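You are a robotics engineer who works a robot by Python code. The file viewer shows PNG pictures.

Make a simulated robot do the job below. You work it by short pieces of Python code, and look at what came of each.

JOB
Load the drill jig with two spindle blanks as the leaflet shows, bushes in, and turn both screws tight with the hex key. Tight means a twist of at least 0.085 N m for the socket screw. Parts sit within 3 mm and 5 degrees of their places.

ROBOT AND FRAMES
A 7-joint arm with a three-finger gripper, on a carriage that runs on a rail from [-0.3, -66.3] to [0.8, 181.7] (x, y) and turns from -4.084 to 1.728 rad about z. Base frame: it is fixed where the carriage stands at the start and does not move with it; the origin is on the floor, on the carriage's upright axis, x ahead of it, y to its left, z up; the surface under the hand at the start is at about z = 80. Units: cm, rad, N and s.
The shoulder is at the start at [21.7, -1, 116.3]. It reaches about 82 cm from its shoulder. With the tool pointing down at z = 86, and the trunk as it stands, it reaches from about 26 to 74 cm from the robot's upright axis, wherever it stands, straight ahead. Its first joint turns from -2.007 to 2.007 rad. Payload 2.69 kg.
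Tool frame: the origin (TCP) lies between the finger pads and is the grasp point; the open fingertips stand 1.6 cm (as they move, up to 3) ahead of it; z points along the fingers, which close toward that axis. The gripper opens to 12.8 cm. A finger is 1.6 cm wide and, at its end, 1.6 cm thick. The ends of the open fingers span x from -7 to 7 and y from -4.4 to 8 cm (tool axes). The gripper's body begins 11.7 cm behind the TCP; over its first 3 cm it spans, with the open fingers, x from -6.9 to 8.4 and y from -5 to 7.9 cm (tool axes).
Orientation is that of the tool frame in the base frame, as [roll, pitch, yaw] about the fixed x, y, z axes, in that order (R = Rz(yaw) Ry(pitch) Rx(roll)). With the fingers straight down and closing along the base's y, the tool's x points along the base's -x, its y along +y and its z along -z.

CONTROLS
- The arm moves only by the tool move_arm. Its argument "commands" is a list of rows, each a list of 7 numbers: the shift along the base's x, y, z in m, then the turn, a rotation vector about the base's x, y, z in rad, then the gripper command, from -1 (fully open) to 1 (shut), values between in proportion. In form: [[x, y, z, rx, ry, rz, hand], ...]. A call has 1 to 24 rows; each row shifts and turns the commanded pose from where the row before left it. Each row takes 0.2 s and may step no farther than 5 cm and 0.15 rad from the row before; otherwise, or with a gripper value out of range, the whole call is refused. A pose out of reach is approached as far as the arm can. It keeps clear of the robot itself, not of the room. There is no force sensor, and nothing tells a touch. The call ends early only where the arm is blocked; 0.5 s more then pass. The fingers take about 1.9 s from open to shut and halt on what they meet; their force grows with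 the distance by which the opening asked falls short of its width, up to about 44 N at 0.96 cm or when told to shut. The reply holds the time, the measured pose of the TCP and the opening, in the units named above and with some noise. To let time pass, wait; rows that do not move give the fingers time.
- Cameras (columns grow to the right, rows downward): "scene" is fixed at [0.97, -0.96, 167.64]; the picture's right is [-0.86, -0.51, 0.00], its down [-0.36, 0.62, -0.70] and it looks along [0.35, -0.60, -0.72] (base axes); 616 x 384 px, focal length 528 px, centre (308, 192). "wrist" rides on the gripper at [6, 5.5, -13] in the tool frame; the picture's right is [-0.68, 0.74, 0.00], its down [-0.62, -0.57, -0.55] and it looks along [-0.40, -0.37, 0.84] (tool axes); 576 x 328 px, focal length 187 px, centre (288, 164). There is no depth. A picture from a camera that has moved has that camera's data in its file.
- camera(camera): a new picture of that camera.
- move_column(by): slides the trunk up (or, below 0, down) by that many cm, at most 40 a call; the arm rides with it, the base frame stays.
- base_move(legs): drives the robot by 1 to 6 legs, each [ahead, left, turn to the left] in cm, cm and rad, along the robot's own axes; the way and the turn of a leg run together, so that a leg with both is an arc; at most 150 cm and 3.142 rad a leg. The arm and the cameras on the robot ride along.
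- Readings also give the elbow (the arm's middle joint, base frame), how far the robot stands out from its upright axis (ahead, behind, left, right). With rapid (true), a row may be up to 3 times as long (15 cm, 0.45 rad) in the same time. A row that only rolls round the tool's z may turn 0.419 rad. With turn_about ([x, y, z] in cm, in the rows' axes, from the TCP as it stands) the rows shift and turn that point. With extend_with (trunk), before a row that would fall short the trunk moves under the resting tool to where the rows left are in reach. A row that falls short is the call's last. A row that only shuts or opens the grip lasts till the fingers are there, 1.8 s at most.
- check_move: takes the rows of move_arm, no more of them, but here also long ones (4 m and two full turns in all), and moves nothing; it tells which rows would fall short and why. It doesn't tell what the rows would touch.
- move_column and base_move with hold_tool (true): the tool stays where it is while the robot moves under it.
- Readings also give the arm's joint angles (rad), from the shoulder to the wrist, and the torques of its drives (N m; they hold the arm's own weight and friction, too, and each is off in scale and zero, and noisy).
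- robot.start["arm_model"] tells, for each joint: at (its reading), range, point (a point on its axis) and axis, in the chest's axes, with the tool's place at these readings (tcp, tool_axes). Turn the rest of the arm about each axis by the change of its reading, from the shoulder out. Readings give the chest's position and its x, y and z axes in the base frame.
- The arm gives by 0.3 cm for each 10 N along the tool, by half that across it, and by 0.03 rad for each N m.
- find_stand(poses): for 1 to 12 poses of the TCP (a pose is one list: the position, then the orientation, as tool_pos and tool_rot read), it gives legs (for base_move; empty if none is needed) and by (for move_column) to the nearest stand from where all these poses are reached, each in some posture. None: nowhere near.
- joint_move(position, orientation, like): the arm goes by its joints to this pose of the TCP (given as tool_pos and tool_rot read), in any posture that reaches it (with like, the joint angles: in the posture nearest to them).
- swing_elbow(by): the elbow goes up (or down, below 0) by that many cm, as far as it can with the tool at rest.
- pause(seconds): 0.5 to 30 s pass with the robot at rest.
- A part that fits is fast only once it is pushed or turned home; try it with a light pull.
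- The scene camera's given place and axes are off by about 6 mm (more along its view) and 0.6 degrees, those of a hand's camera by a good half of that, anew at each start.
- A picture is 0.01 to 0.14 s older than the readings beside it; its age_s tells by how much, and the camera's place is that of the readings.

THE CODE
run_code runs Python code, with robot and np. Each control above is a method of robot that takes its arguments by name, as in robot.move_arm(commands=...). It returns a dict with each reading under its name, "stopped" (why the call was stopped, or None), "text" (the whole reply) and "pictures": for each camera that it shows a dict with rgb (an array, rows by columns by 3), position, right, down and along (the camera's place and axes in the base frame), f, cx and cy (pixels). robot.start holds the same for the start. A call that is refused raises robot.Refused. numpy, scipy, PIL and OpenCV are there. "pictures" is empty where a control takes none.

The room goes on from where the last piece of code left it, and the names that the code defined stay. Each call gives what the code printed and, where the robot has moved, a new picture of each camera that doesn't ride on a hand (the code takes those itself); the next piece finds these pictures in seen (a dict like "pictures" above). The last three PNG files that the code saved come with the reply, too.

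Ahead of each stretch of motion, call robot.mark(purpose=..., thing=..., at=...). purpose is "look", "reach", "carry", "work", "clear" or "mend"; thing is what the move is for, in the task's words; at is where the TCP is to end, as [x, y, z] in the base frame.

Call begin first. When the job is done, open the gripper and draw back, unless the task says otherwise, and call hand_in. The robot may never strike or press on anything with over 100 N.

Request:
begin()

```text
The code runs in /workdir/runs/start0.
time_s: 0.0
tool_pos: [58.74, -7.78, 107.54]
tool_rot: [-3.141, 0.0, 3.14]
grip_width: 12.8
joint angles: [0.063, 0.117, 0.433, 1.606, -0.363, 1.3, -0.543]
joint torques: [1.49, 0.09, -11.06, -5.58, -0.1, -0.01, 0.0]
elbow: [36.96, -3.79, 142.78]
trunk travel left (down, up): [-80.0, 19.0]
robot x, y, heading: [0.33, 0.19, 0.0]
stands out: [66.7, 21.9, 202.7, 87.4]
chest position: [0.03, 0.0, 118.25]
chest axes: [[1.0, 0.0, 0.0], [0.0, 1.0, 0.0], [0.0, 0.0, 1.0]]
at 0 s; pictures: scene
```

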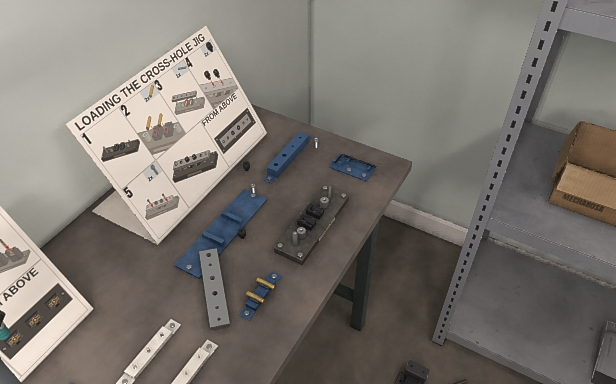

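```python
import numpy as np, cv2, json
from PIL import Image
s=robot.start
print({k:v for k,v in s.items() if k not in('pictures',)})
print({k:{kk:vv for kk,vv in v.items() if kk!='rgb'} for k,v in s['pictures'].items()})
def save(p,name,box=None,sc=2):
    im=p['rgb'] if isinstance(p,dict) else p
    if box: im=im[box[1]:box[3],box[0]:box[2]]
    im=cv2.resize(im,None,fx=sc,fy=sc,interpolation=cv2.INTER_CUBIC)
    Image.fromarray(im).save(name)
sc0=s['pictures']['scene']
save(sc0,'a.png',(50,10,290,250),5)
save(sc0,'b.png',(160,110,420,340),5)
w=robot.camera(camera='wrist')
print(w['text'])
w0=w['pictures']['wrist']
save(w0,'c.png',None,2)
```

```text
{'stopped': None, 'text': 'time_s: 0.0\ntool_pos: [58.74, -7.78, 107.54]\ntool_rot: [-3.141, 0.0, 3.14]\ngrip_width: 12.8\njoint angles: [0.063, 0.117, 0.433, 1.606, -0.363, 1.3, -0.543]\njoint torques: [1.49, 0.09, -11.06, -5.58, -0.1, -0.01, 0.0]\nelbow: [36.96, -3.79, 142.78]\ntrunk travel left (down, up): [-80.0, 19.0]\nrobot x, y, heading: [0.33, 0.19, 0.0]\nstands out: [66.7, 21.9, 202.7, 87.4]\nchest position: [0.03, 0.0, 118.25]\nchest axes: [[1.0, 0.0, 0.0], [0.0, 1.0, 0.0], [0.0, 0.0, 1.0]]', 'time_s': 0.0, 'tool_pos': [58.74, -7.78, 107.54], 'tool_rot': [-3.141, 0.0, 3.14], 'grip_width': 12.8, 'joint angles': [0.063, 0.117, 0.433, 1.606, -0.363, 1.3, -0.543], 'joint torques': [1.49, 0.09, -11.06, -5.58, -0.1, -0.01, 0.0], 'elbow': [36.96, -3.79, 142.78], 'trunk travel left (down, up)': [-80.0, 19.0], 'robot x, y, heading': [0.33, 0.19, 0.0], 'stands out': [66.7, 21.9, 202.7, 87.4], 'chest position': [0.03, 0.0, 118.25], 'chest axes': [[1.0, 0.0, 0.0], [0.0, 1.0, 0.0], [0.0, 0.0, 1.0]], 'arm_model': {'at': [0.06301, 0.11676, 0.43267, 1.6064, -0.36303, 1.2994, -0.5428], 'range': [[-1.95477, 1.95477], [-2.35619,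 2.35619], [-0.31416, 2.70526], [0.03491, 2.56563], [-2.86234, 2.86234], [-2.86234, 2.86234], [-3.00197, 3.00197]], 'point': [[6.0, 0.0, -10.0], [21.67, -0.99, -2.0], [21.67, -0.99, 0.0], [36.65, -3.71, 24.6], [44.76, -5.18, 24.37], [58.68, -7.71, 17.22], [58.68, -7.71, 10.22]], 'axis': [[0.0, 0.0, -1.0], [0.0, 0.0, -1.0], [0.1787, 0.9839, 0.0], [0.1787, 0.9839, 0.0], [0.878, -0.1595, -0.4512], [0.4473, 0.7415, -0.5001], [-0.0001, 0.0001, -1.0]], 'slides': [False, False, False, False, False, False, False], 'tcp': [58.68, -7.71, -10.78], 'tool_axes': [[-1.0, 0.0, 0.0001], [0.0, 1.0, 0.0001], [-0.0001, 0.0001, -1.0]]}}
{'scene': {'position': array([  0.97,  -0.96, 167.64]), 'right': array([-0.8622, -0.5066,  0.    ]), 'down': array([-0.3639,  0.6194, -0.6956]), 'along': array([ 0.3524, -0.5998, -0.7184]), 'f': 527.5, 'cx': 308.0, 'cy': 192.0, 'age_s': 0.09}, 'wrist': {'position': array([ 52.66,  -2.1 , 120.48]), 'right': array([0.676 , 0.7368, 0.0018]), 'down': array([ 0.615 , -0.5655,  0.5496]), 'along': array([ 0.406 , -0.3704, -0.8355]), 'f': 187.0, 'cx': 288.0, 'cy': 164.0, 'age_s': 0.042}}
taken
at 0 s; pictures: a.png, b.png, c.png
```

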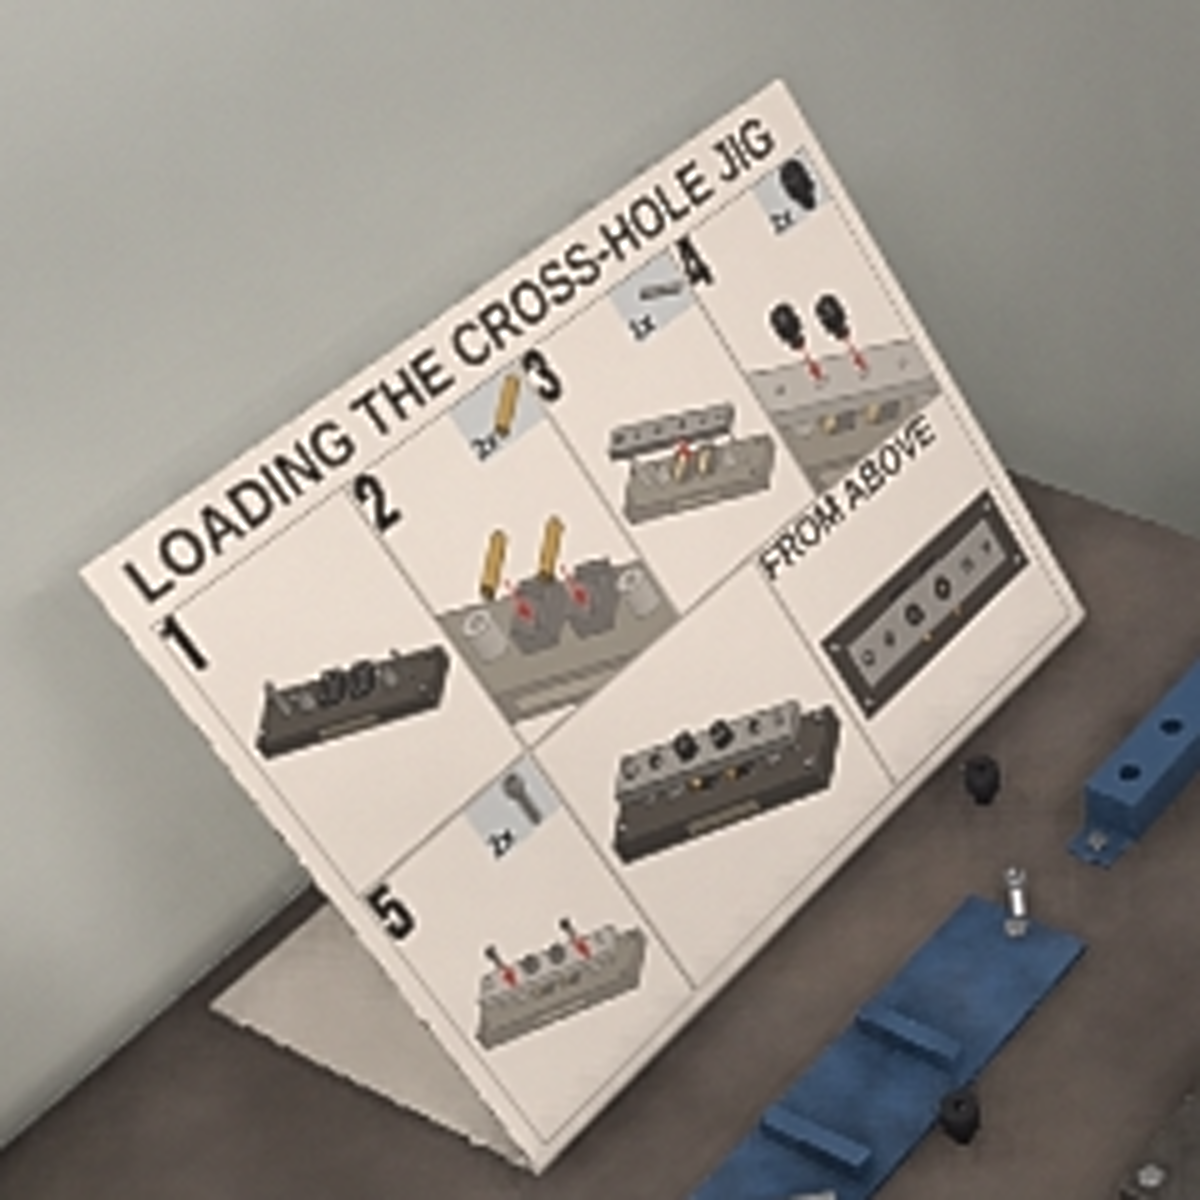

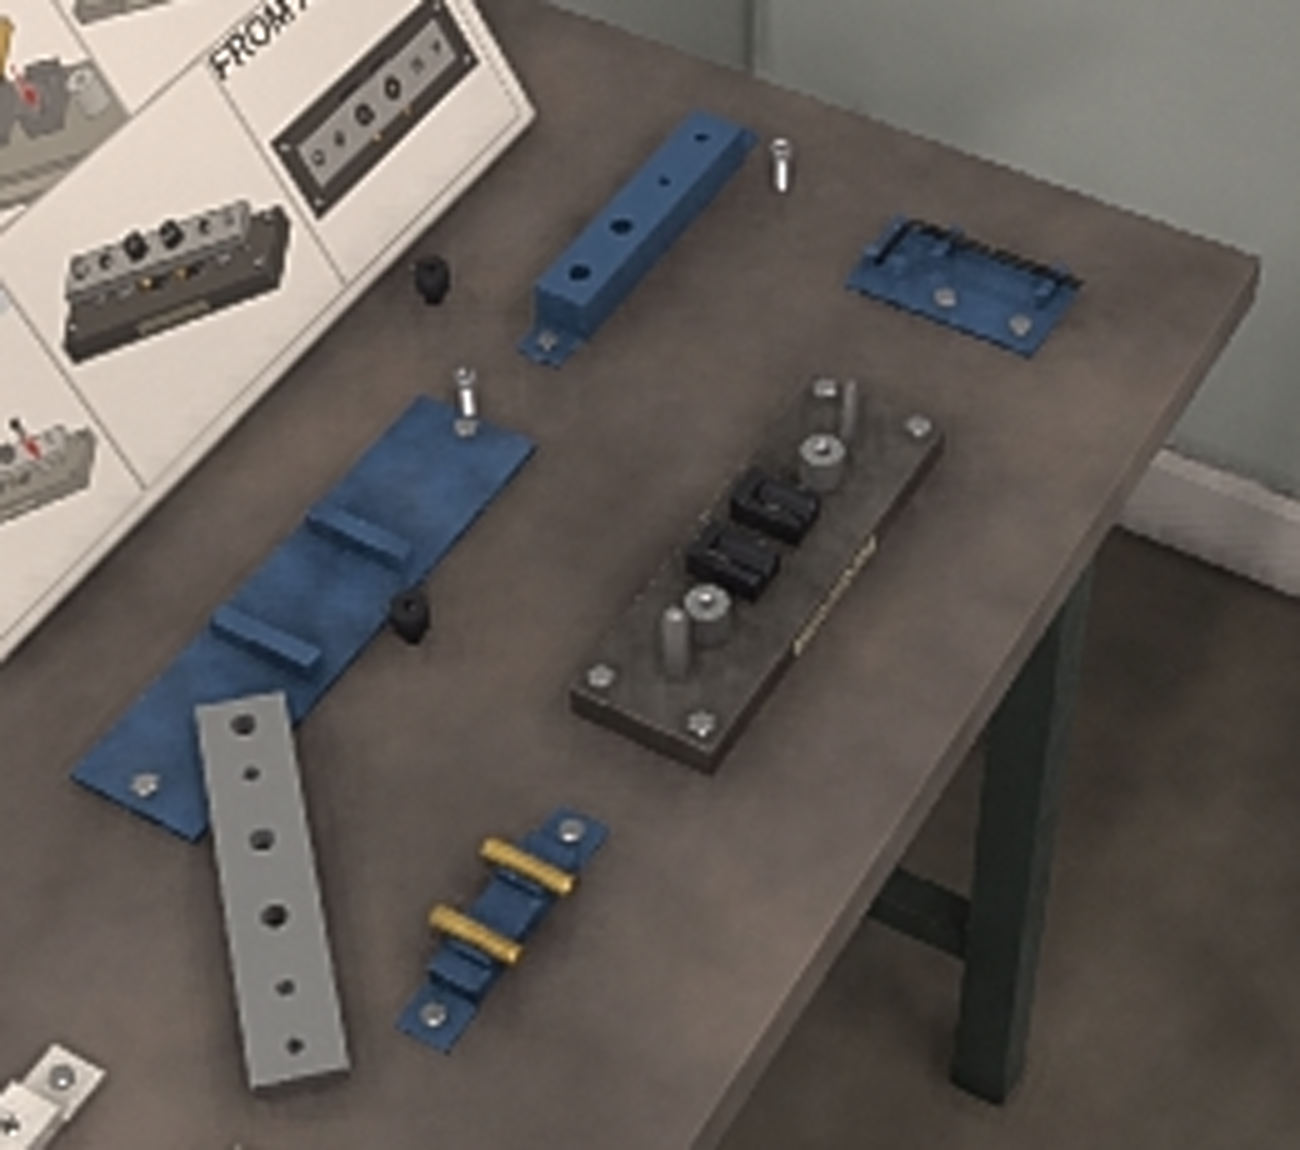

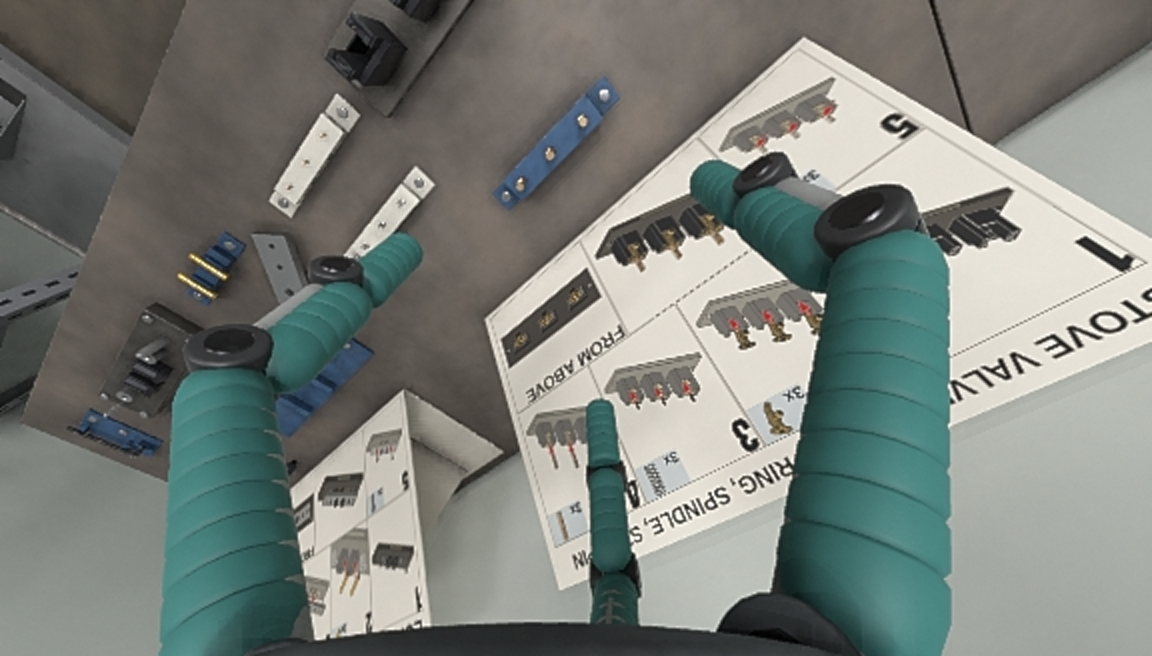

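```python
def grab(cam,n=8):
    ps=[robot.camera(camera=cam)['pictures'][cam] for i in range(n)]
    p=dict(ps[-1]); p['rgbf']=np.mean([q['rgb'].astype(float) for q in ps],0)
    p['rgb']=np.clip(p['rgbf']+.5,0,255).astype(np.uint8)
    for k in('position','right','down','along'): p[k]=np.mean([q[k] for q in ps],0)
    return p
def ray(p,u,v):
    d=p['along']+p['right']*(u-p['cx'])/p['f']+p['down']*(v-p['cy'])/p['f']
    return d/np.linalg.norm(d)
def onz(p,u,v,z):
    d=ray(p,u,v); return p['position']+d*(z-p['position'][2])/d[2]
def proj(p,X):
    d=np.asarray(X,float)-p['position']
    z=d@p['along']
    return np.stack([p['cx']+p['f']*(d@p['right'])/z,p['cy']+p['f']*(d@p['down'])/z],-1)
def ortho(p,x0,x1,y0,y1,z,res=20):
    # picture from above: right = -y, up = +x
    W=int((y1-y0)*res);H=int((x1-x0)*res)
    ys=y1-(np.arange(W)+.5)/res; xs=x1-(np.arange(H)+.5)/res
    Y,X=np.meshgrid(ys,xs)
    uv=proj(p,np.stack([X,Y,np.full_like(X,z)],-1)).astype(np.float32)
    return cv2.remap(p['rgb'],uv[...,0]-.5*0,uv[...,1]-.5*0,cv2.INTER_CUBIC)
def grid(im,x0,x1,y0,y1,res,st=5):
    im=im.copy()
    for x in np.arange(np.ceil(x0/st)*st,x1,st):
        r=int((x1-x)*res); cv2.line(im,(0,r),(12,r),(255,255,0),1); cv2.putText(im,'%g'%x,(14,r+4),0,.45,(255,255,0),1)
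        for y in np.arange(np.ceil(y0/st)*st,y1,st):
            c=int((y1-y)*res); cv2.drawMarker(im,(c,r),(255,255,0),0,5,1)
    for y in np.arange(np.ceil(y0/st)*st,y1,st):
        c=int((y1-y)*res); cv2.putText(im,'%g'%y,(c-14,14),0,.45,(255,255,0),1)
    return im
S0=grab('scene',16)
save(S0,'a.png',(50,10,290,250),5)
save(S0,'b.png',(230,120,400,290),7)
im=ortho(S0,15,75,-100,-25,80,16)
Image.fromarray(grid(im,15,75,-100,-25,16)).save('c.png')
print(robot.camera(camera='scene')['text'])
```

```text
taken
at 0 s; pictures: a.png, b.png, c.png
```

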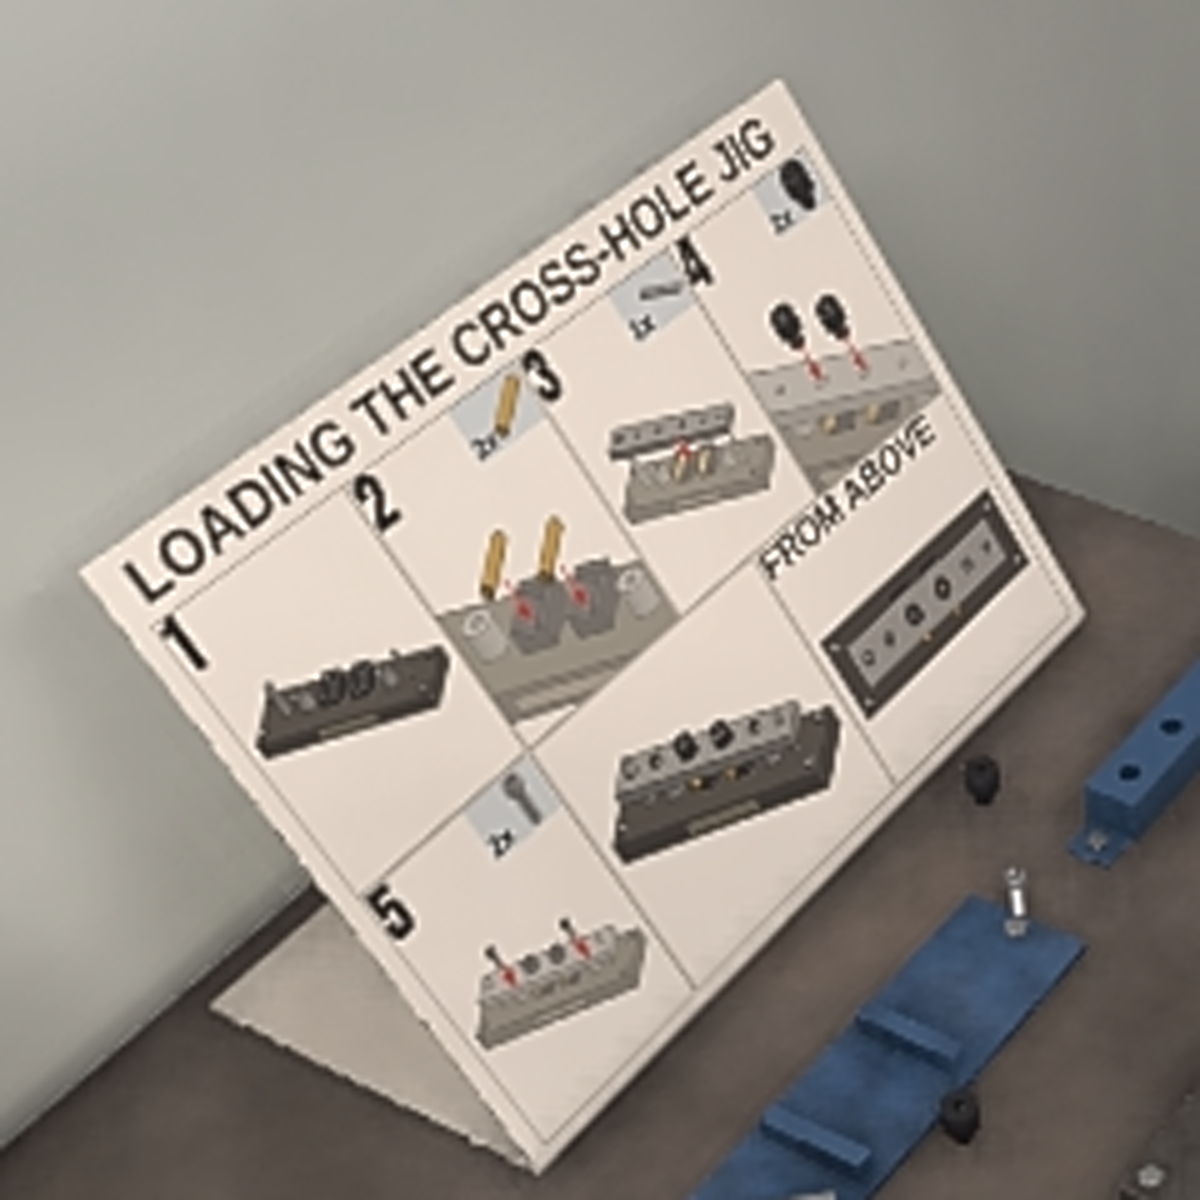

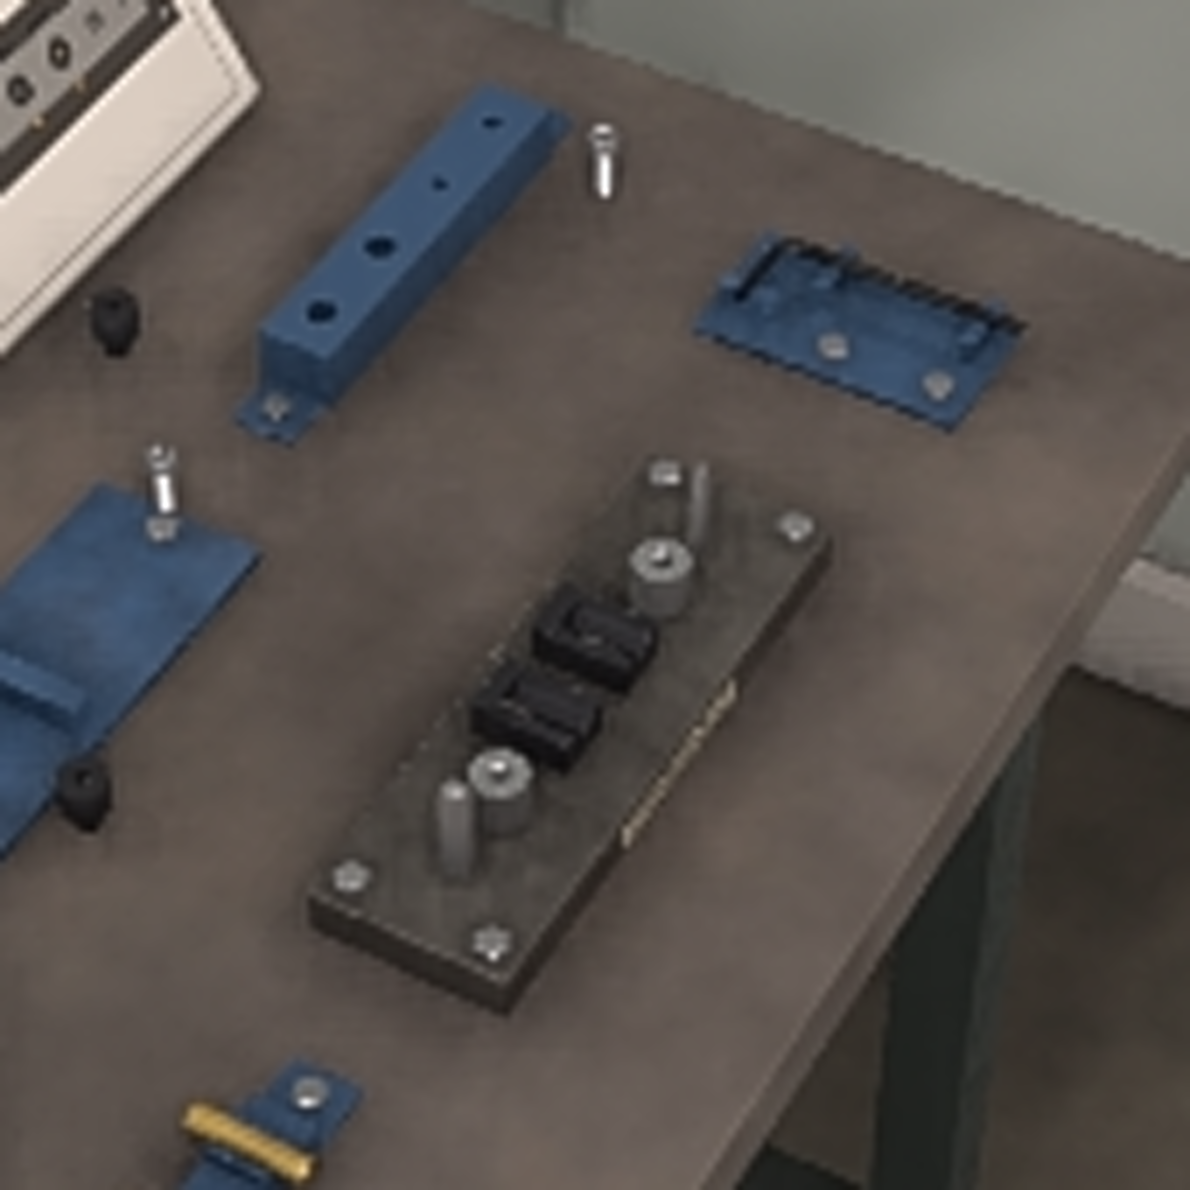

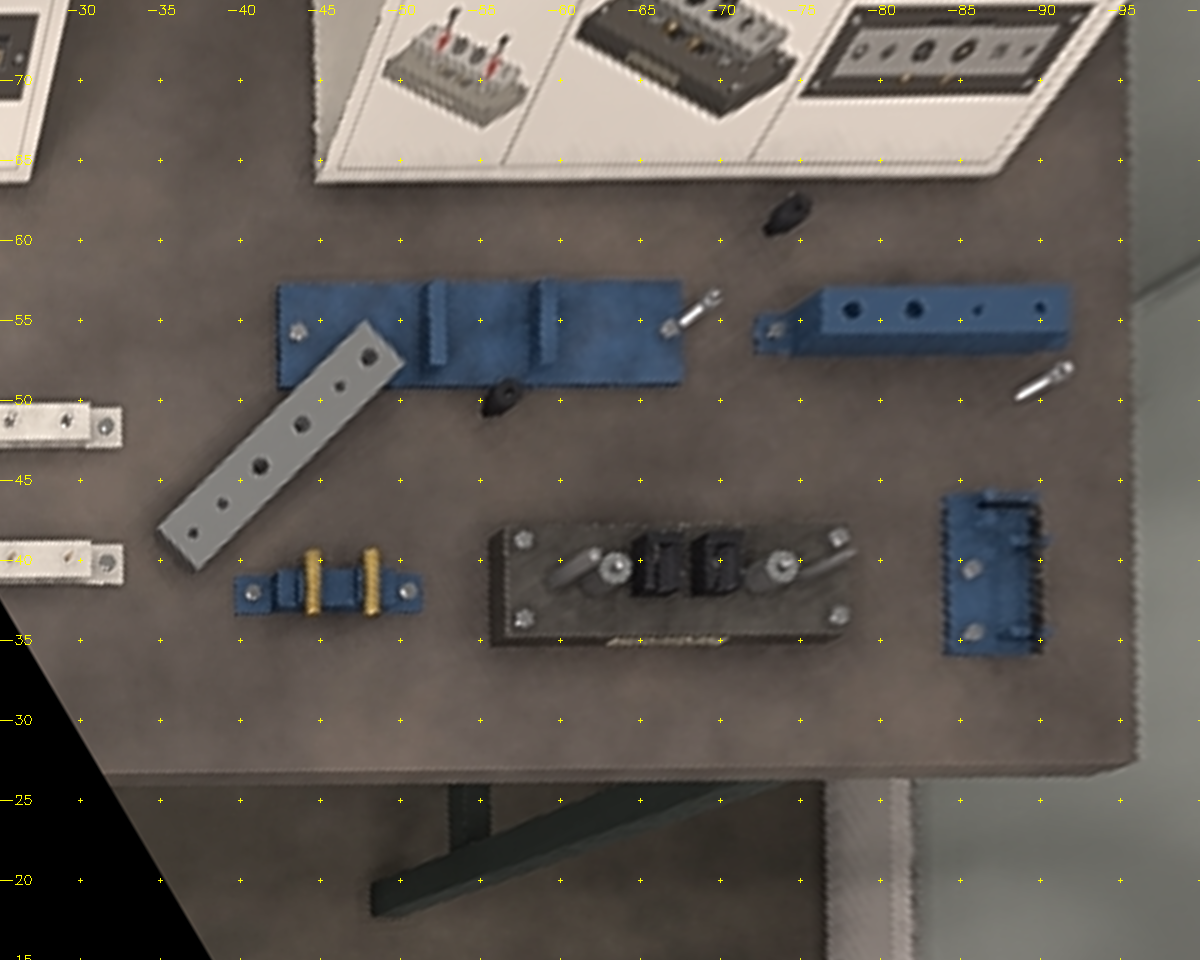

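```python
from scipy.spatial.transform import Rotation as Rot
r=robot.camera(camera='wrist'); print(r.keys())
for i in range(4):
    r=robot.camera(camera='wrist'); p=r['pictures']['wrist']; print({k:v for k,v in r.items() if k!='pictures'},p['position'],p['along'],p['age_s'])
print([m for m in dir(robot) if not m.startswith('_')])
# leaflet corners
bl=onz(S0,157.5,244,80); br=onz(S0,267,133,80); print(bl,br)
for (u,v),y in (((66,124),bl[1]),((206,26),br[1])):
    d=ray(S0,u,v); print(S0['position']+d*(y-S0['position'][1])/d[1])
def Rdown(yaw=0): # yaw about vertical from the start orientation
    return Rot.from_euler('z',yaw).as_matrix()@np.diag([-1.,1,-1])
def rpy(R): return Rot.from_matrix(R).as_euler('xyz')
def pose(p,R): return [float(x) for x in list(p)+list(rpy(R))]
Ry=lambda a:Rot.from_euler('y',a).as_matrix()
Rx=lambda a:Rot.from_euler('x',a).as_matrix()
Rz=lambda a:Rot.from_euler('z',a).as_matrix()
P=[pose((38,-44,84),Rdown()),pose((47,-42,83),Rdown(-2.3)),pose((39,-67,86),Rdown()),pose((61,-73,84),Rdown()),pose((50,-88,85),Rdown()),
   pose((40,-88,84),Ry(np.pi/4)@Rdown()),pose((38,-62,95),Ry(-np.pi/4)@Rdown()),pose((38,-72,95),Rdown())]
r=robot.find_stand(poses=P); print(r['text'])
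```

```text
dict_keys(['stopped', 'text', 'taken', 'pictures'])
{'stopped': None, 'text': 'taken', 'taken': ''} [ 52.66  -2.1  120.48] [ 0.406  -0.3704 -0.8355] 0.042
{'stopped': None, 'text': 'taken', 'taken': ''} [ 52.66  -2.1  120.48] [ 0.406  -0.3704 -0.8355] 0.042
{'stopped': None, 'text': 'taken', 'taken': ''} [ 52.66  -2.1  120.48] [ 0.406  -0.3704 -0.8355] 0.042
{'stopped': None, 'text': 'taken', 'taken': ''} [ 52.66  -2.1  120.48] [ 0.406  -0.3704 -0.8355] 0.042
['Refused', 'start']
[ 63.61430722 -44.85997075  80.        ] [ 63.91831707 -87.10946259  80.        ]
[ 78.99233957 -44.85997075 105.92471693]
[ 79.31440988 -87.10946259 105.88044521]
legs: [[-0.31, -66.05, 0.0]]
by: -20.0
at 0 s; pictures: scene
```

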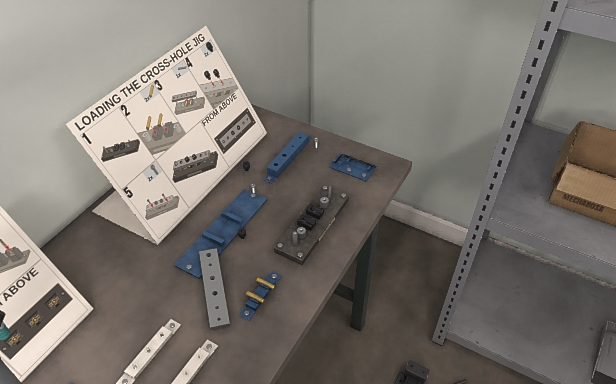

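```python
from scipy.optimize import least_squares
AM=robot.start['arm_model']
q_at=np.array(AM['at']); q_rng=np.array(AM['range']); J_p=np.array(AM['point']); J_a=np.array(AM['axis']); J_a/=np.linalg.norm(J_a,axis=1)[:,None]
def fk(q,chest,Rc=np.eye(3),full=False):
    R=np.eye(3);t=np.zeros(3);pts=[];axs=[]
    for i in range(7):
        pts.append(chest+Rc@(R@J_p[i]+t)); axs.append(Rc@R@J_a[i])
        Ri=Rot.from_rotvec(J_a[i]*(q[i]-q_at[i])).as_matrix()
        t=t+R@(J_p[i]-Ri@J_p[i]); R=R@Ri
    p=chest+Rc@(R@np.array(AM['tcp'])+t); Rt=Rc@R@np.array(AM['tool_axes']).T
    return (p,Rt,np.array(pts),np.array(axs)) if full else (p,Rt)
def ik(p,R,chest,q0,w=0.02):
    def f(q):
        pp,RR=fk(q,chest)
        return np.r_[pp-p,20*Rot.from_matrix(RR@R.T).as_rotvec(),w*(q-q0)]
    s=least_squares(f,np.clip(q0,q_rng[:,0]+1e-3,q_rng[:,1]-1e-3),bounds=(q_rng[:,0],q_rng[:,1]))
    return s.x,np.linalg.norm(s.fun[:6])
q0=np.array(robot.start['joint angles'])
print(fk(q0,np.array([0.03,0,118.25])))
np.set_printoptions(precision=3,suppress=True,linewidth=160)
for y in(-50,-66):
  for dz in(0,-10,-20):
    print('stand',y,dz)
    for Pp in P:
        q,e=ik(np.array(Pp[:3]),Rot.from_euler('xyz',Pp[3:]).as_matrix(),np.array([0,y,118.25+dz]),q0)
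        print(np.array(Pp[:3]),q,round(e,2))
```

```text
(array([ 58.70656638,  -7.71199353, 107.46654477]), array([[-9.99999835e-01,  3.43672301e-04, -4.71078215e-04],
       [ 3.43502162e-04,  9.99999873e-01,  3.82424680e-04],
       [ 4.71209583e-04,  3.82262801e-04, -9.99999826e-01]]))
stand -50 0
[ 38. -44.  84.] [-0.765  0.996  0.811  2.566  0.068 -0.271 -0.163] 0.0
[ 47. -42.  83.] [-0.873  1.003  0.889  2.116 -0.039  0.158  2.13 ] 0.0
[ 39. -67.  86.] [ 0.028  0.736  0.723  2.47   0.014 -0.059 -0.748] 0.0
[ 61. -73.  84.] [ 0.241  0.209  1.095  1.389 -0.198  0.764 -0.649] 0.0
[ 50. -88.  85.] [ 0.481  0.315  1.037  1.48  -0.188  0.726 -0.984] 0.0
[ 40. -88.  84.] [ 0.588  0.035  1.633  0.486 -1.14   2.089 -1.237] 0.0
[ 38. -62.  95.] [-0.987  2.356  0.649  2.318  1.268  0.83  -3.002] 2.08
[ 38. -72.  95.] [ 0.339  0.434  0.354  2.463 -0.095  0.376 -0.868] 0.0
stand -50 -10
[ 38. -44.  84.] [-0.808  1.056  0.354  2.566 -0.064  0.256 -0.312] 0.0
[ 47. -42.  83.] [-0.766  0.863  0.534  2.214 -0.115  0.455  2.088] 0.0
[ 39. -67.  86.] [ 0.248  0.389  0.277  2.535 -0.096  0.382 -0.733] 0.0
[ 61. -73.  84.] [ 0.26   0.185  0.859  1.414 -0.271  1.016 -0.716] 0.0
[ 50. -88.  85.] [ 0.508  0.279  0.8    1.492 -0.264  0.992 -1.051] 0.0
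[ 40. -88.  84.] [ 0.548  0.088  1.282  0.842 -1.139  2.075 -1.236] 0.0
[ 38. -62.  95.] [-0.621  2.219  0.224  2.566  0.95   0.997 -2.932] 0.0
[ 38. -72.  95.] [ 0.427  0.292  0.033  2.315 -0.244  0.925 -0.964] 0.0
stand -50 -20
[ 38. -44.  84.] [-0.005 -0.344 -0.146  2.566 -0.22   0.84   0.129] 0.0
[ 47. -42.  83.] [-0.663  0.722  0.232  2.146 -0.234  0.89   2.008] 0.0
[ 39. -67.  86.] [ 0.328  0.254 -0.048  2.358 -0.258  0.971 -0.84 ] 0.0
[ 61. -73.  84.] [ 0.293  0.14   0.701  1.274 -0.391  1.379 -0.824] 0.0
[ 50. -88.  85.] [ 0.552  0.219  0.64   1.347 -0.386  1.365 -1.157] 0.0
[ 40. -88.  84.] [ 0.551  0.084  1.09   0.828 -1.354  2.385 -1.523] 0.0
[ 38. -62.  95.] [-0.158  1.954 -0.314  2.561  0.387  1.478 -2.638] 0.0
[ 38. -72.  95.] [ 0.479  0.206 -0.117  2.016 -0.426  1.475 -1.111] 0.0
stand -66 0
[ 38. -44.  84.] [-0.845  0.401  0.808  2.454  0.034 -0.138  0.479] 0.0
[ 47. -42.  83.] [-1.054  0.752  0.934  1.936 -0.079  0.314  2.523] 0.0
[ 39. -67.  86.] [-0.554  0.995  0.718  2.566  0.041 -0.164 -0.399] 0.0
[ 61. -73.  84.] [-0.01   0.19   0.993  1.664 -0.143  0.561 -0.323] 0.0
[ 50. -88.  85.] [ 0.191  0.396  0.863  1.98  -0.087  0.345 -0.674] 0.0
[ 40. -88.  84.] [ 0.291  0.133  1.291  1.367 -0.737  1.469 -0.628] 0.0
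[ 38. -62.  95.] [-1.914  2.356  0.635  2.566 -0.129 -0.912  0.172] 1.86
[ 38. -72.  95.] [-0.423  1.036  0.308  2.566 -0.078  0.31  -0.691] 0.0
stand -66 -10
[ 38. -44.  84.] [-0.713  0.184  0.38   2.502 -0.075  0.301  0.453] 0.0
[ 47. -42.  83.] [-0.978  0.65   0.62   2.009 -0.152  0.595  2.476] 0.0
[ 39. -67.  86.] [-0.527  0.957  0.262  2.566 -0.092  0.364 -0.521] 0.0
[ 61. -73.  84.] [ 0.015  0.156  0.735  1.687 -0.219  0.838 -0.39 ] 0.0
[ 50. -88.  85.] [ 0.25   0.312  0.565  1.999 -0.172  0.669 -0.734] 0.0
[ 40. -88.  84.] [ 0.292  0.132  1.004  1.518 -0.792  1.637 -0.737] 0.0
[ 38. -62.  95.] [-1.831  2.356  0.171  2.566  2.112  0.486 -2.805] 1.31
[ 38. -72.  95.] [ 0.071  0.22  -0.185  2.548 -0.239  0.908 -0.53 ] 0.0
stand -66 -20
[ 38. -44.  84.] [-0.652  0.084  0.045  2.353 -0.227  0.866  0.341] 0.0
[ 47. -42.  83.] [-0.902  0.544  0.367  1.928 -0.263  0.989  2.394] 0.0
[ 39. -67.  86.] [-0.076  0.202 -0.195  2.505 -0.258  0.971 -0.383] 0.0
[ 61. -73.  84.] [ 0.045  0.114  0.549  1.559 -0.334  1.214 -0.493] 0.0
[ 50. -88.  85.] [ 0.301  0.239  0.344  1.867 -0.294  1.09  -0.833] 0.0
[ 40. -88.  84.] [ 0.306  0.112  0.772  1.511 -0.927  1.949 -0.948] 0.0
[ 38. -62.  95.] [-1.394  2.276 -0.314  2.561  0.914  0.761 -1.919] 0.0
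[ 38. -72.  95.] [-0.062  0.466 -0.314  2.19  -0.437  1.504 -0.841] 0.0
at 0 s; pictures: none, as the robot has not moved
```

```python
robot.mark(purpose='reach',thing='first spindle blank',at=[38.3,-47.5,84])
r=robot.base_move(legs=[[0,-52,0]]); print(r['text'])
print({k:{kk:vv for kk,vv in v.items() if kk!='rgb'} for k,v in r['pictures'].items()})
W1=grab('wrist',8); print({k:v for k,v in W1.items() if 'rgb' not in k})
save(W1,'a.png',None,2.5)
```

```text
time_s: 3.4
tool_pos: [58.33, -60.03, 107.61]
tool_rot: [-3.141, -0.001, 3.136]
grip_width: 12.8
joint angles: [0.063, 0.117, 0.433, 1.606, -0.363, 1.299, -0.543]
joint torques: [1.44, -0.03, -10.95, -5.68, -0.01, -0.03, -0.11]
elbow: [36.27, -56.04, 143.03]
trunk travel left (down, up): [-80.0, 19.0]
robot x, y, heading: [0.13, -51.91, -0.004]
stands out: [66.7, 21.9, 254.7, 35.3]
chest position: [-0.26, -51.99, 118.32]
chest axes: [[1.0, -0.0048, 0.0], [0.0048, 1.0, 0.0003], [0.0, -0.0003, 1.0]]
{}
{'position': array([ 52.5 , -54.51, 120.52]), 'right': array([0.68 , 0.733, 0.   ]), 'down': array([ 0.613, -0.568,  0.549]), 'along': array([ 0.402, -0.373, -0.836]), 'f': 187.0, 'cx': 288.0, 'cy': 164.0, 'age_s': 0.022}
at 3 s; pictures: scene, a.png
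```

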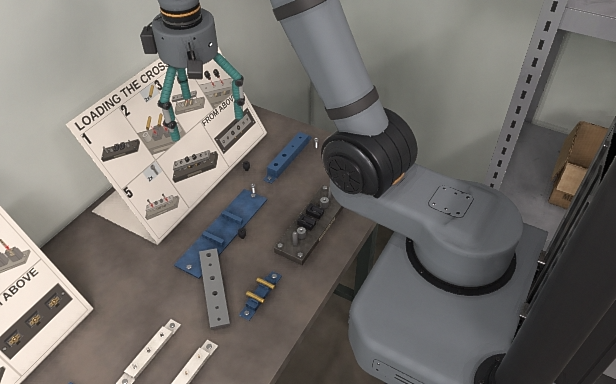

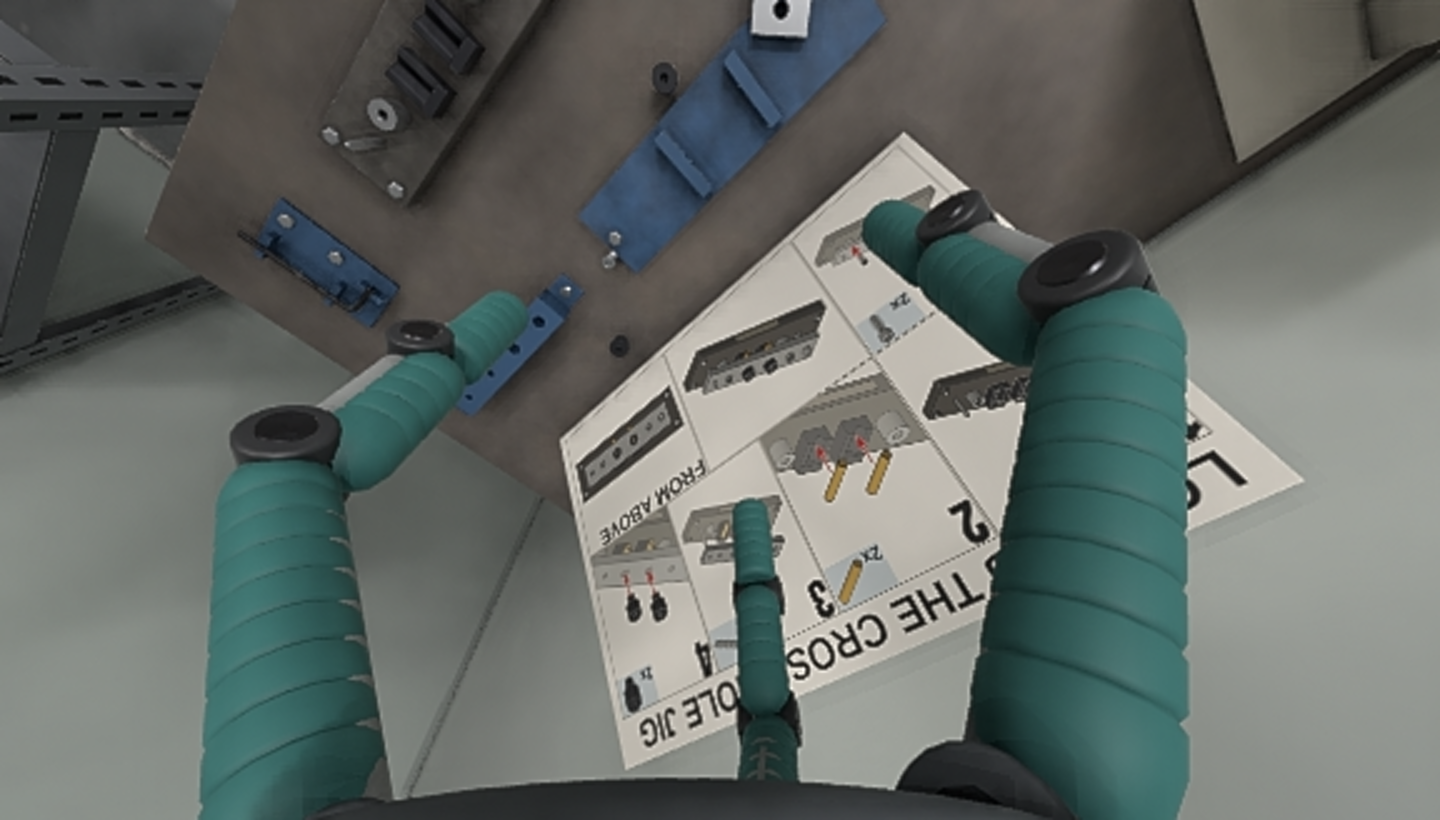

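```python
def plane_view(p,O,U,V,w,h,res):
    a=(np.arange(int(w*res))+.5)/res;b=(np.arange(int(h*res))+.5)/res
    A,B=np.meshgrid(a,b)
    X=np.array(O)+A[...,None]*np.array(U)+B[...,None]*np.array(V)
    uv=proj(p,X).astype(np.float32)
    return cv2.remap(p['rgb'],uv[...,0]-.5,uv[...,1]-.5,cv2.INTER_LANCZOS4)
V=np.array([63.7-79.1,0,80-105.9]);V/=np.linalg.norm(V)
Image.fromarray(plane_view(W1,(79.1,-44,105.9),(0,-1,0),V,44,31,32)).save('a.png')
Image.fromarray(plane_view(S0,(79.1,-44,105.9),(0,-1,0),V,44,31,32)).save('b.png')
save(W1,'c.png',(85,0,325,170),6)
```

```text
at 3 s; pictures: a.png, b.png, c.png
```

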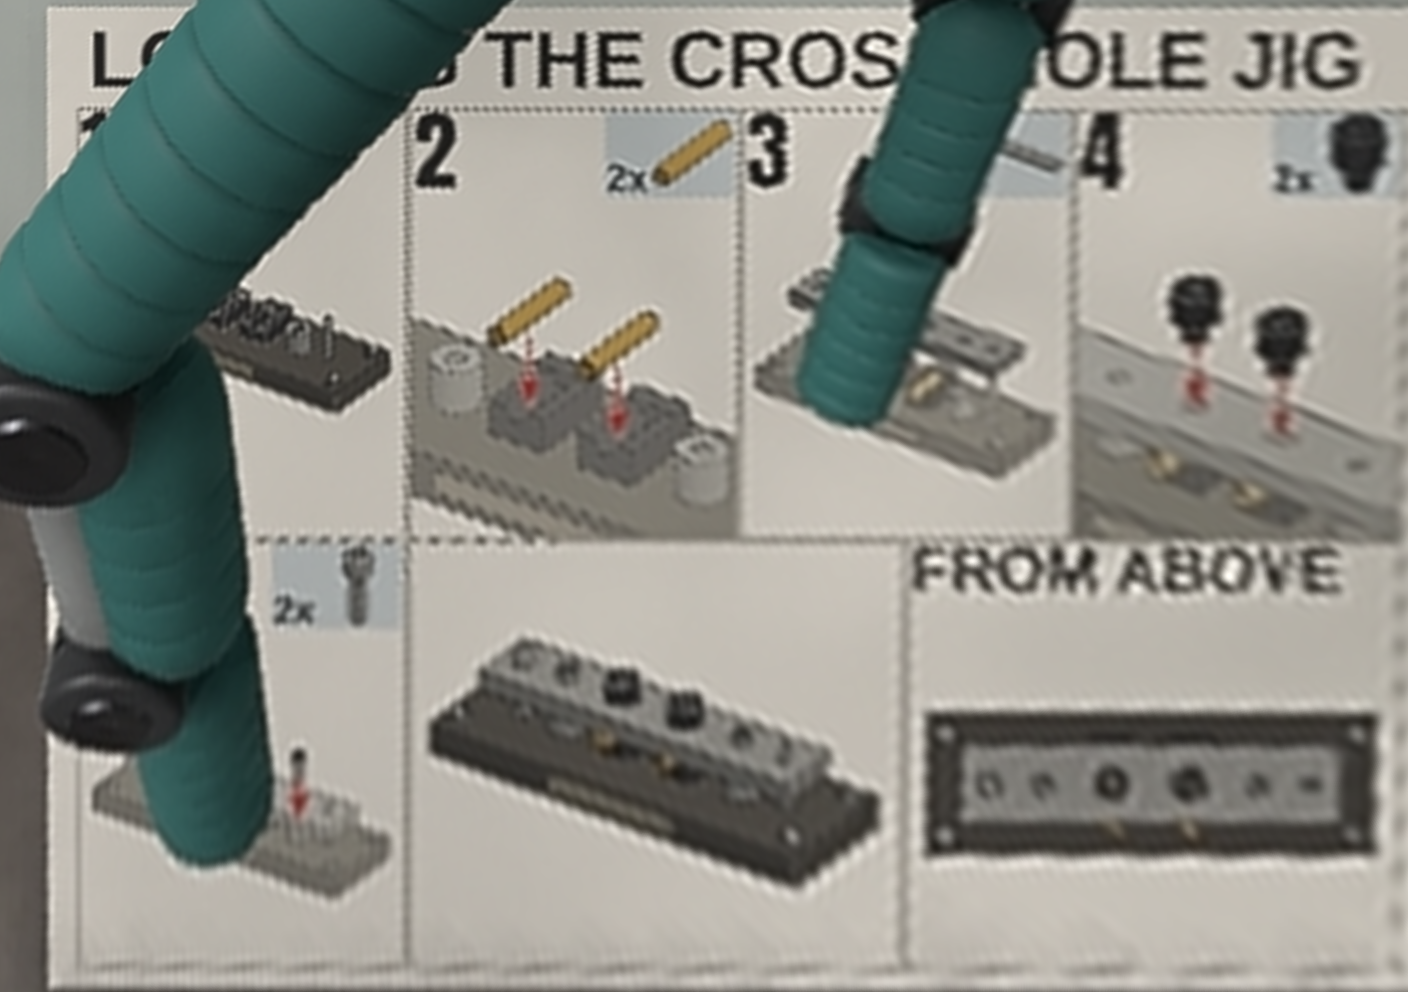

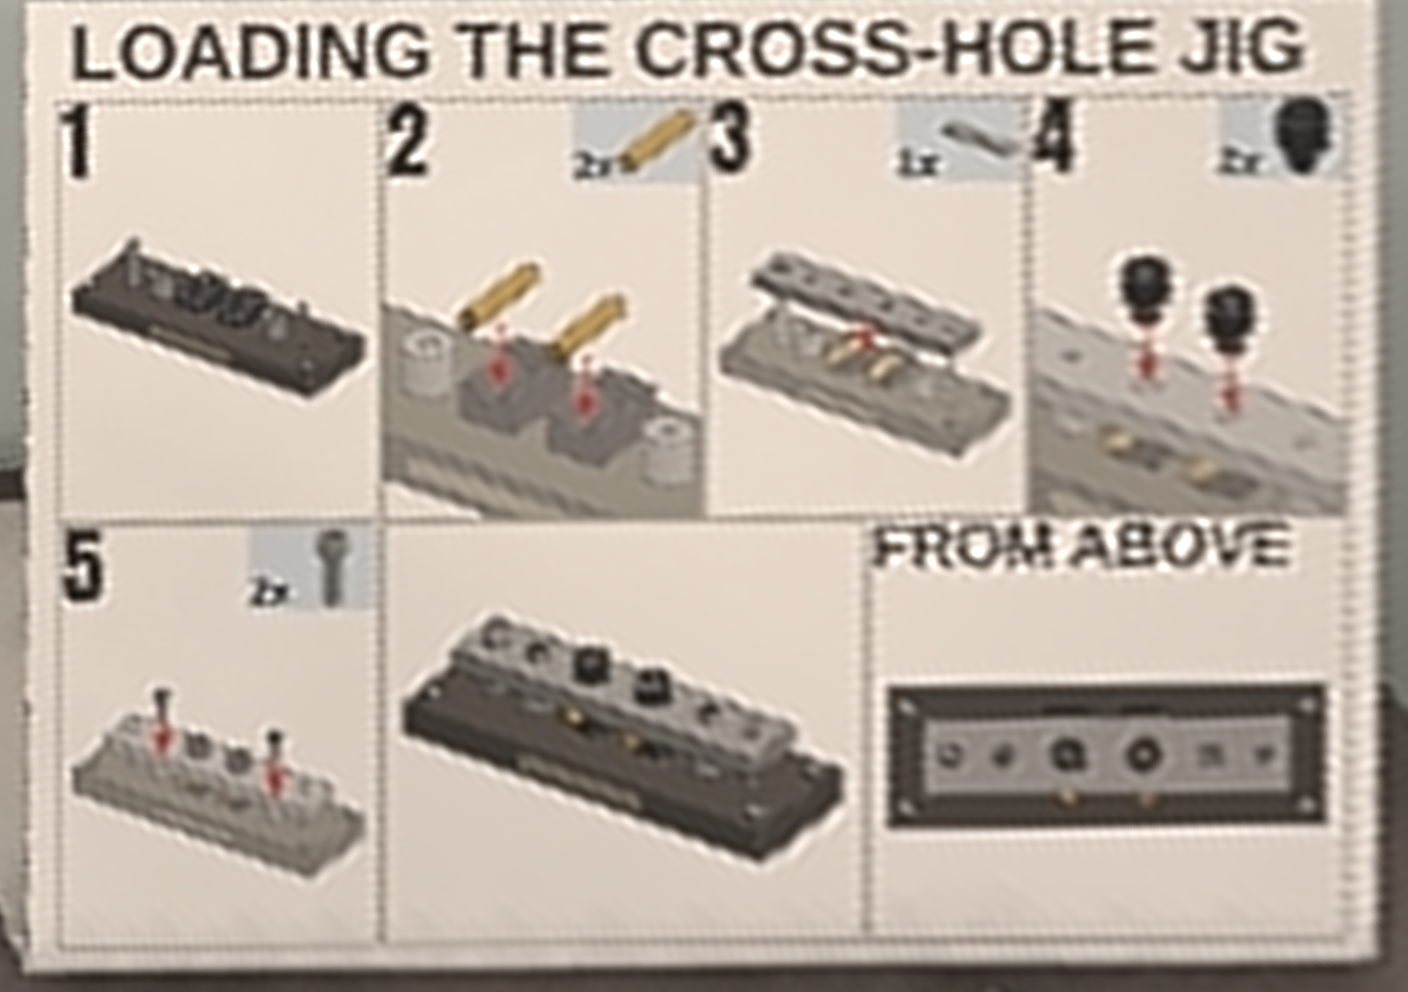

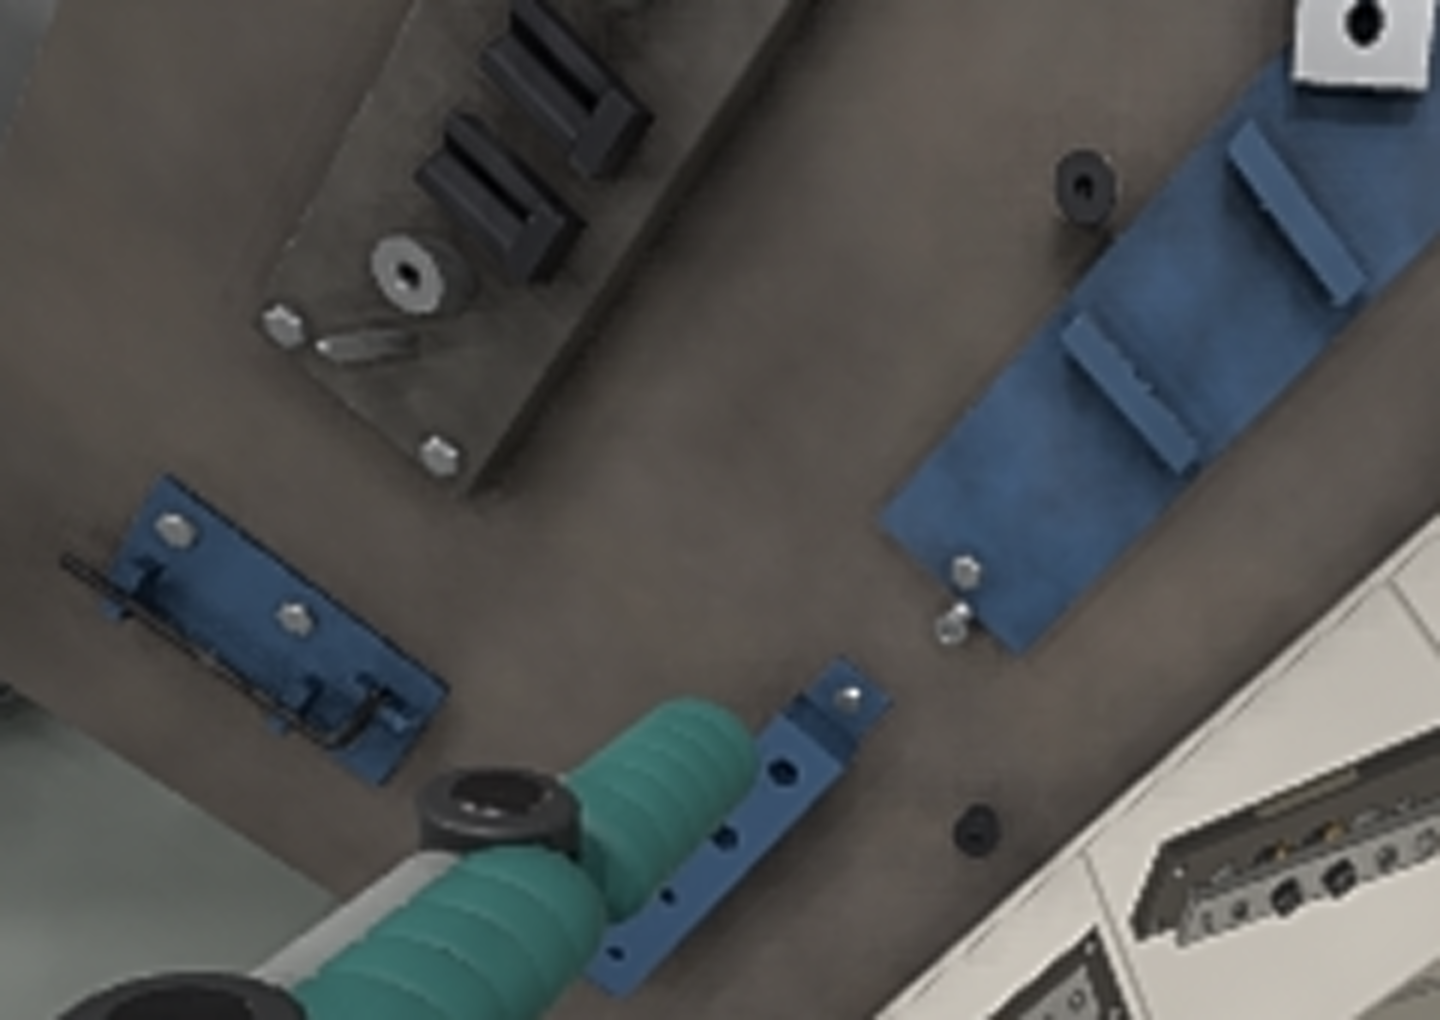

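```python
import pickle,time
from scipy.spatial.transform import Slerp
LOG=[];PICS={'S0':S0,'W1':W1}
def Rof(r): return Rot.from_euler('xyz',r['tool_rot']).as_matrix()
class St: pass
st=St(); st.g=-1.0
def upd(r):
    st.r=r; st.p=np.array(r['tool_pos']); st.R=Rof(r); st.q=np.array(r['joint angles']); st.w=r['grip_width']; st.tau=np.array(r['joint torques'])
    LOG.append({k:v for k,v in r.items() if k not in('pictures','text')})
def show():
    r=st.r
    print('t',r['time_s'],'pos',st.p,'cmd',st.cp,'rot',r['tool_rot'],'rerr',Rot.from_matrix(st.R@st.cR.T).as_rotvec(),'w',st.w,'stopped',r['stopped'])
    print('   q',st.q,'tau',st.tau,'chest',r['chest position'])
def G(w): return float(np.clip(1-2*w/12.8,-1,1))
def rows_for(wps,step=4.0,astep=0.13):
    # wps: list of (p,R,g[,n]); absolute way points from the commanded pose
    rows=[];p=st.cp.copy();R=st.cR.copy();g=st.g
    for w in wps:
        p1=p if w[0] is None else np.array(w[0],float); R1=R if w[1] is None else w[1]; g1=g if w[2] is None else w[2]
        rv=Rot.from_matrix(R1@R.T).as_rotvec()
        n=max(1,int(np.ceil(np.linalg.norm(p1-p)/step)),int(np.ceil(np.linalg.norm(rv)/astep)))
        if len(w)>3: n=max(n,w[3])
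        for i in range(n):
            rows.append([float(x) for x in list((p1-p)/n/100)+list(rv/n)+[g+(g1-g)*(i+1)/n]])
        p,R,g=p1,R1,g1
    return rows,p,R,g
def send(rows,**kw):
    for i in range(0,len(rows),24):
        ch=rows[i:i+24]
        r=robot.move_arm(commands=ch,**kw); upd(r)
        for row in ch:
            st.cp=st.cp+100*np.array(row[:3]); st.cR=Rot.from_rotvec(row[3:6]).as_matrix()@st.cR; st.g=row[6]
        if r['stopped']:
            print('STOPPED',r['text']); break
    return r
def go(wps,step=4.0,astep=0.13,quiet=False,**kw):
    rows,p,R,g=rows_for(wps,step,astep)
    r=send(rows,**kw)
    if not quiet: show()
    return r
def wpic(name,n=6):
    p=grab('wrist',n); p['tp']=st.p.copy(); p['tR']=st.R.copy(); p['cp']=st.cp.copy(); p['cR']=st.cR.copy(); p['w']=st.w; p['q']=st.q.copy(); p['chest']=np.array(st.r['chest position']); PICS[name]=p; return p
r=robot.move_column(by=-10); upd(r); st.cp=st.p.copy(); st.cR=st.R.copy(); show()
W2=wpic('W2')
r=go([((46,-50,94),Rdown(),G(7))]); print(r['text'])
W3=wpic('W3')
save(W2,'a.png',None,2.5); save(W3,'b.png',None,2.5)
```

```text
t 5.2 pos [ 58.34 -59.97  97.69] cmd [ 58.34 -59.97  97.69] rot [-3.141, -0.001, 3.136] rerr [0. 0. 0.] w 12.8 stopped None
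   q [ 0.065  0.113  0.431  1.609 -0.361  1.297 -0.541] tau [  1.21   0.21 -10.84  -5.43   0.    -0.11   0.04] chest [-0.26, -52.09, 108.37]
t 6.6 pos [ 45.94 -49.96  93.83] cmd [ 46. -50.  94.] rot [3.14, 0.008, 3.141] rerr [ 0.002 -0.008 -0.001] w 6.94 stopped None
   q [-0.145  0.148  0.093  2.307 -0.223  0.855 -0.232] tau [ 1.92 -0.07 -7.07 -4.26  0.04  0.   -0.03] chest [-0.24, -52.08, 108.36]
time_s: 6.6
tool_pos: [45.94, -49.96, 93.83]
tool_rot: [3.14, 0.008, 3.141]
grip_width: 6.94
joint angles: [-0.145, 0.148, 0.093, 2.307, -0.223, 0.855, -0.232]
joint torques: [1.92, -0.07, -7.07, -4.26, 0.04, 0.0, -0.03]
elbow: [27.41, -49.74, 136.81]
joints allow a turn about the tool's z of: [3.491, -2.967]
trunk travel left (down, up): [-70.0, 29.0]
robot x, y, heading: [0.13, -51.94, -0.004]
stands out: [53.1, 21.9, 254.7, 35.3]
chest position: [-0.24, -52.08, 108.36]
chest axes: [[1.0, -0.0048, 0.0], [0.0048, 1.0, 0.0], [0.0, 0.0, 1.0]]
at 7 s; pictures: scene, a.png, b.png
```

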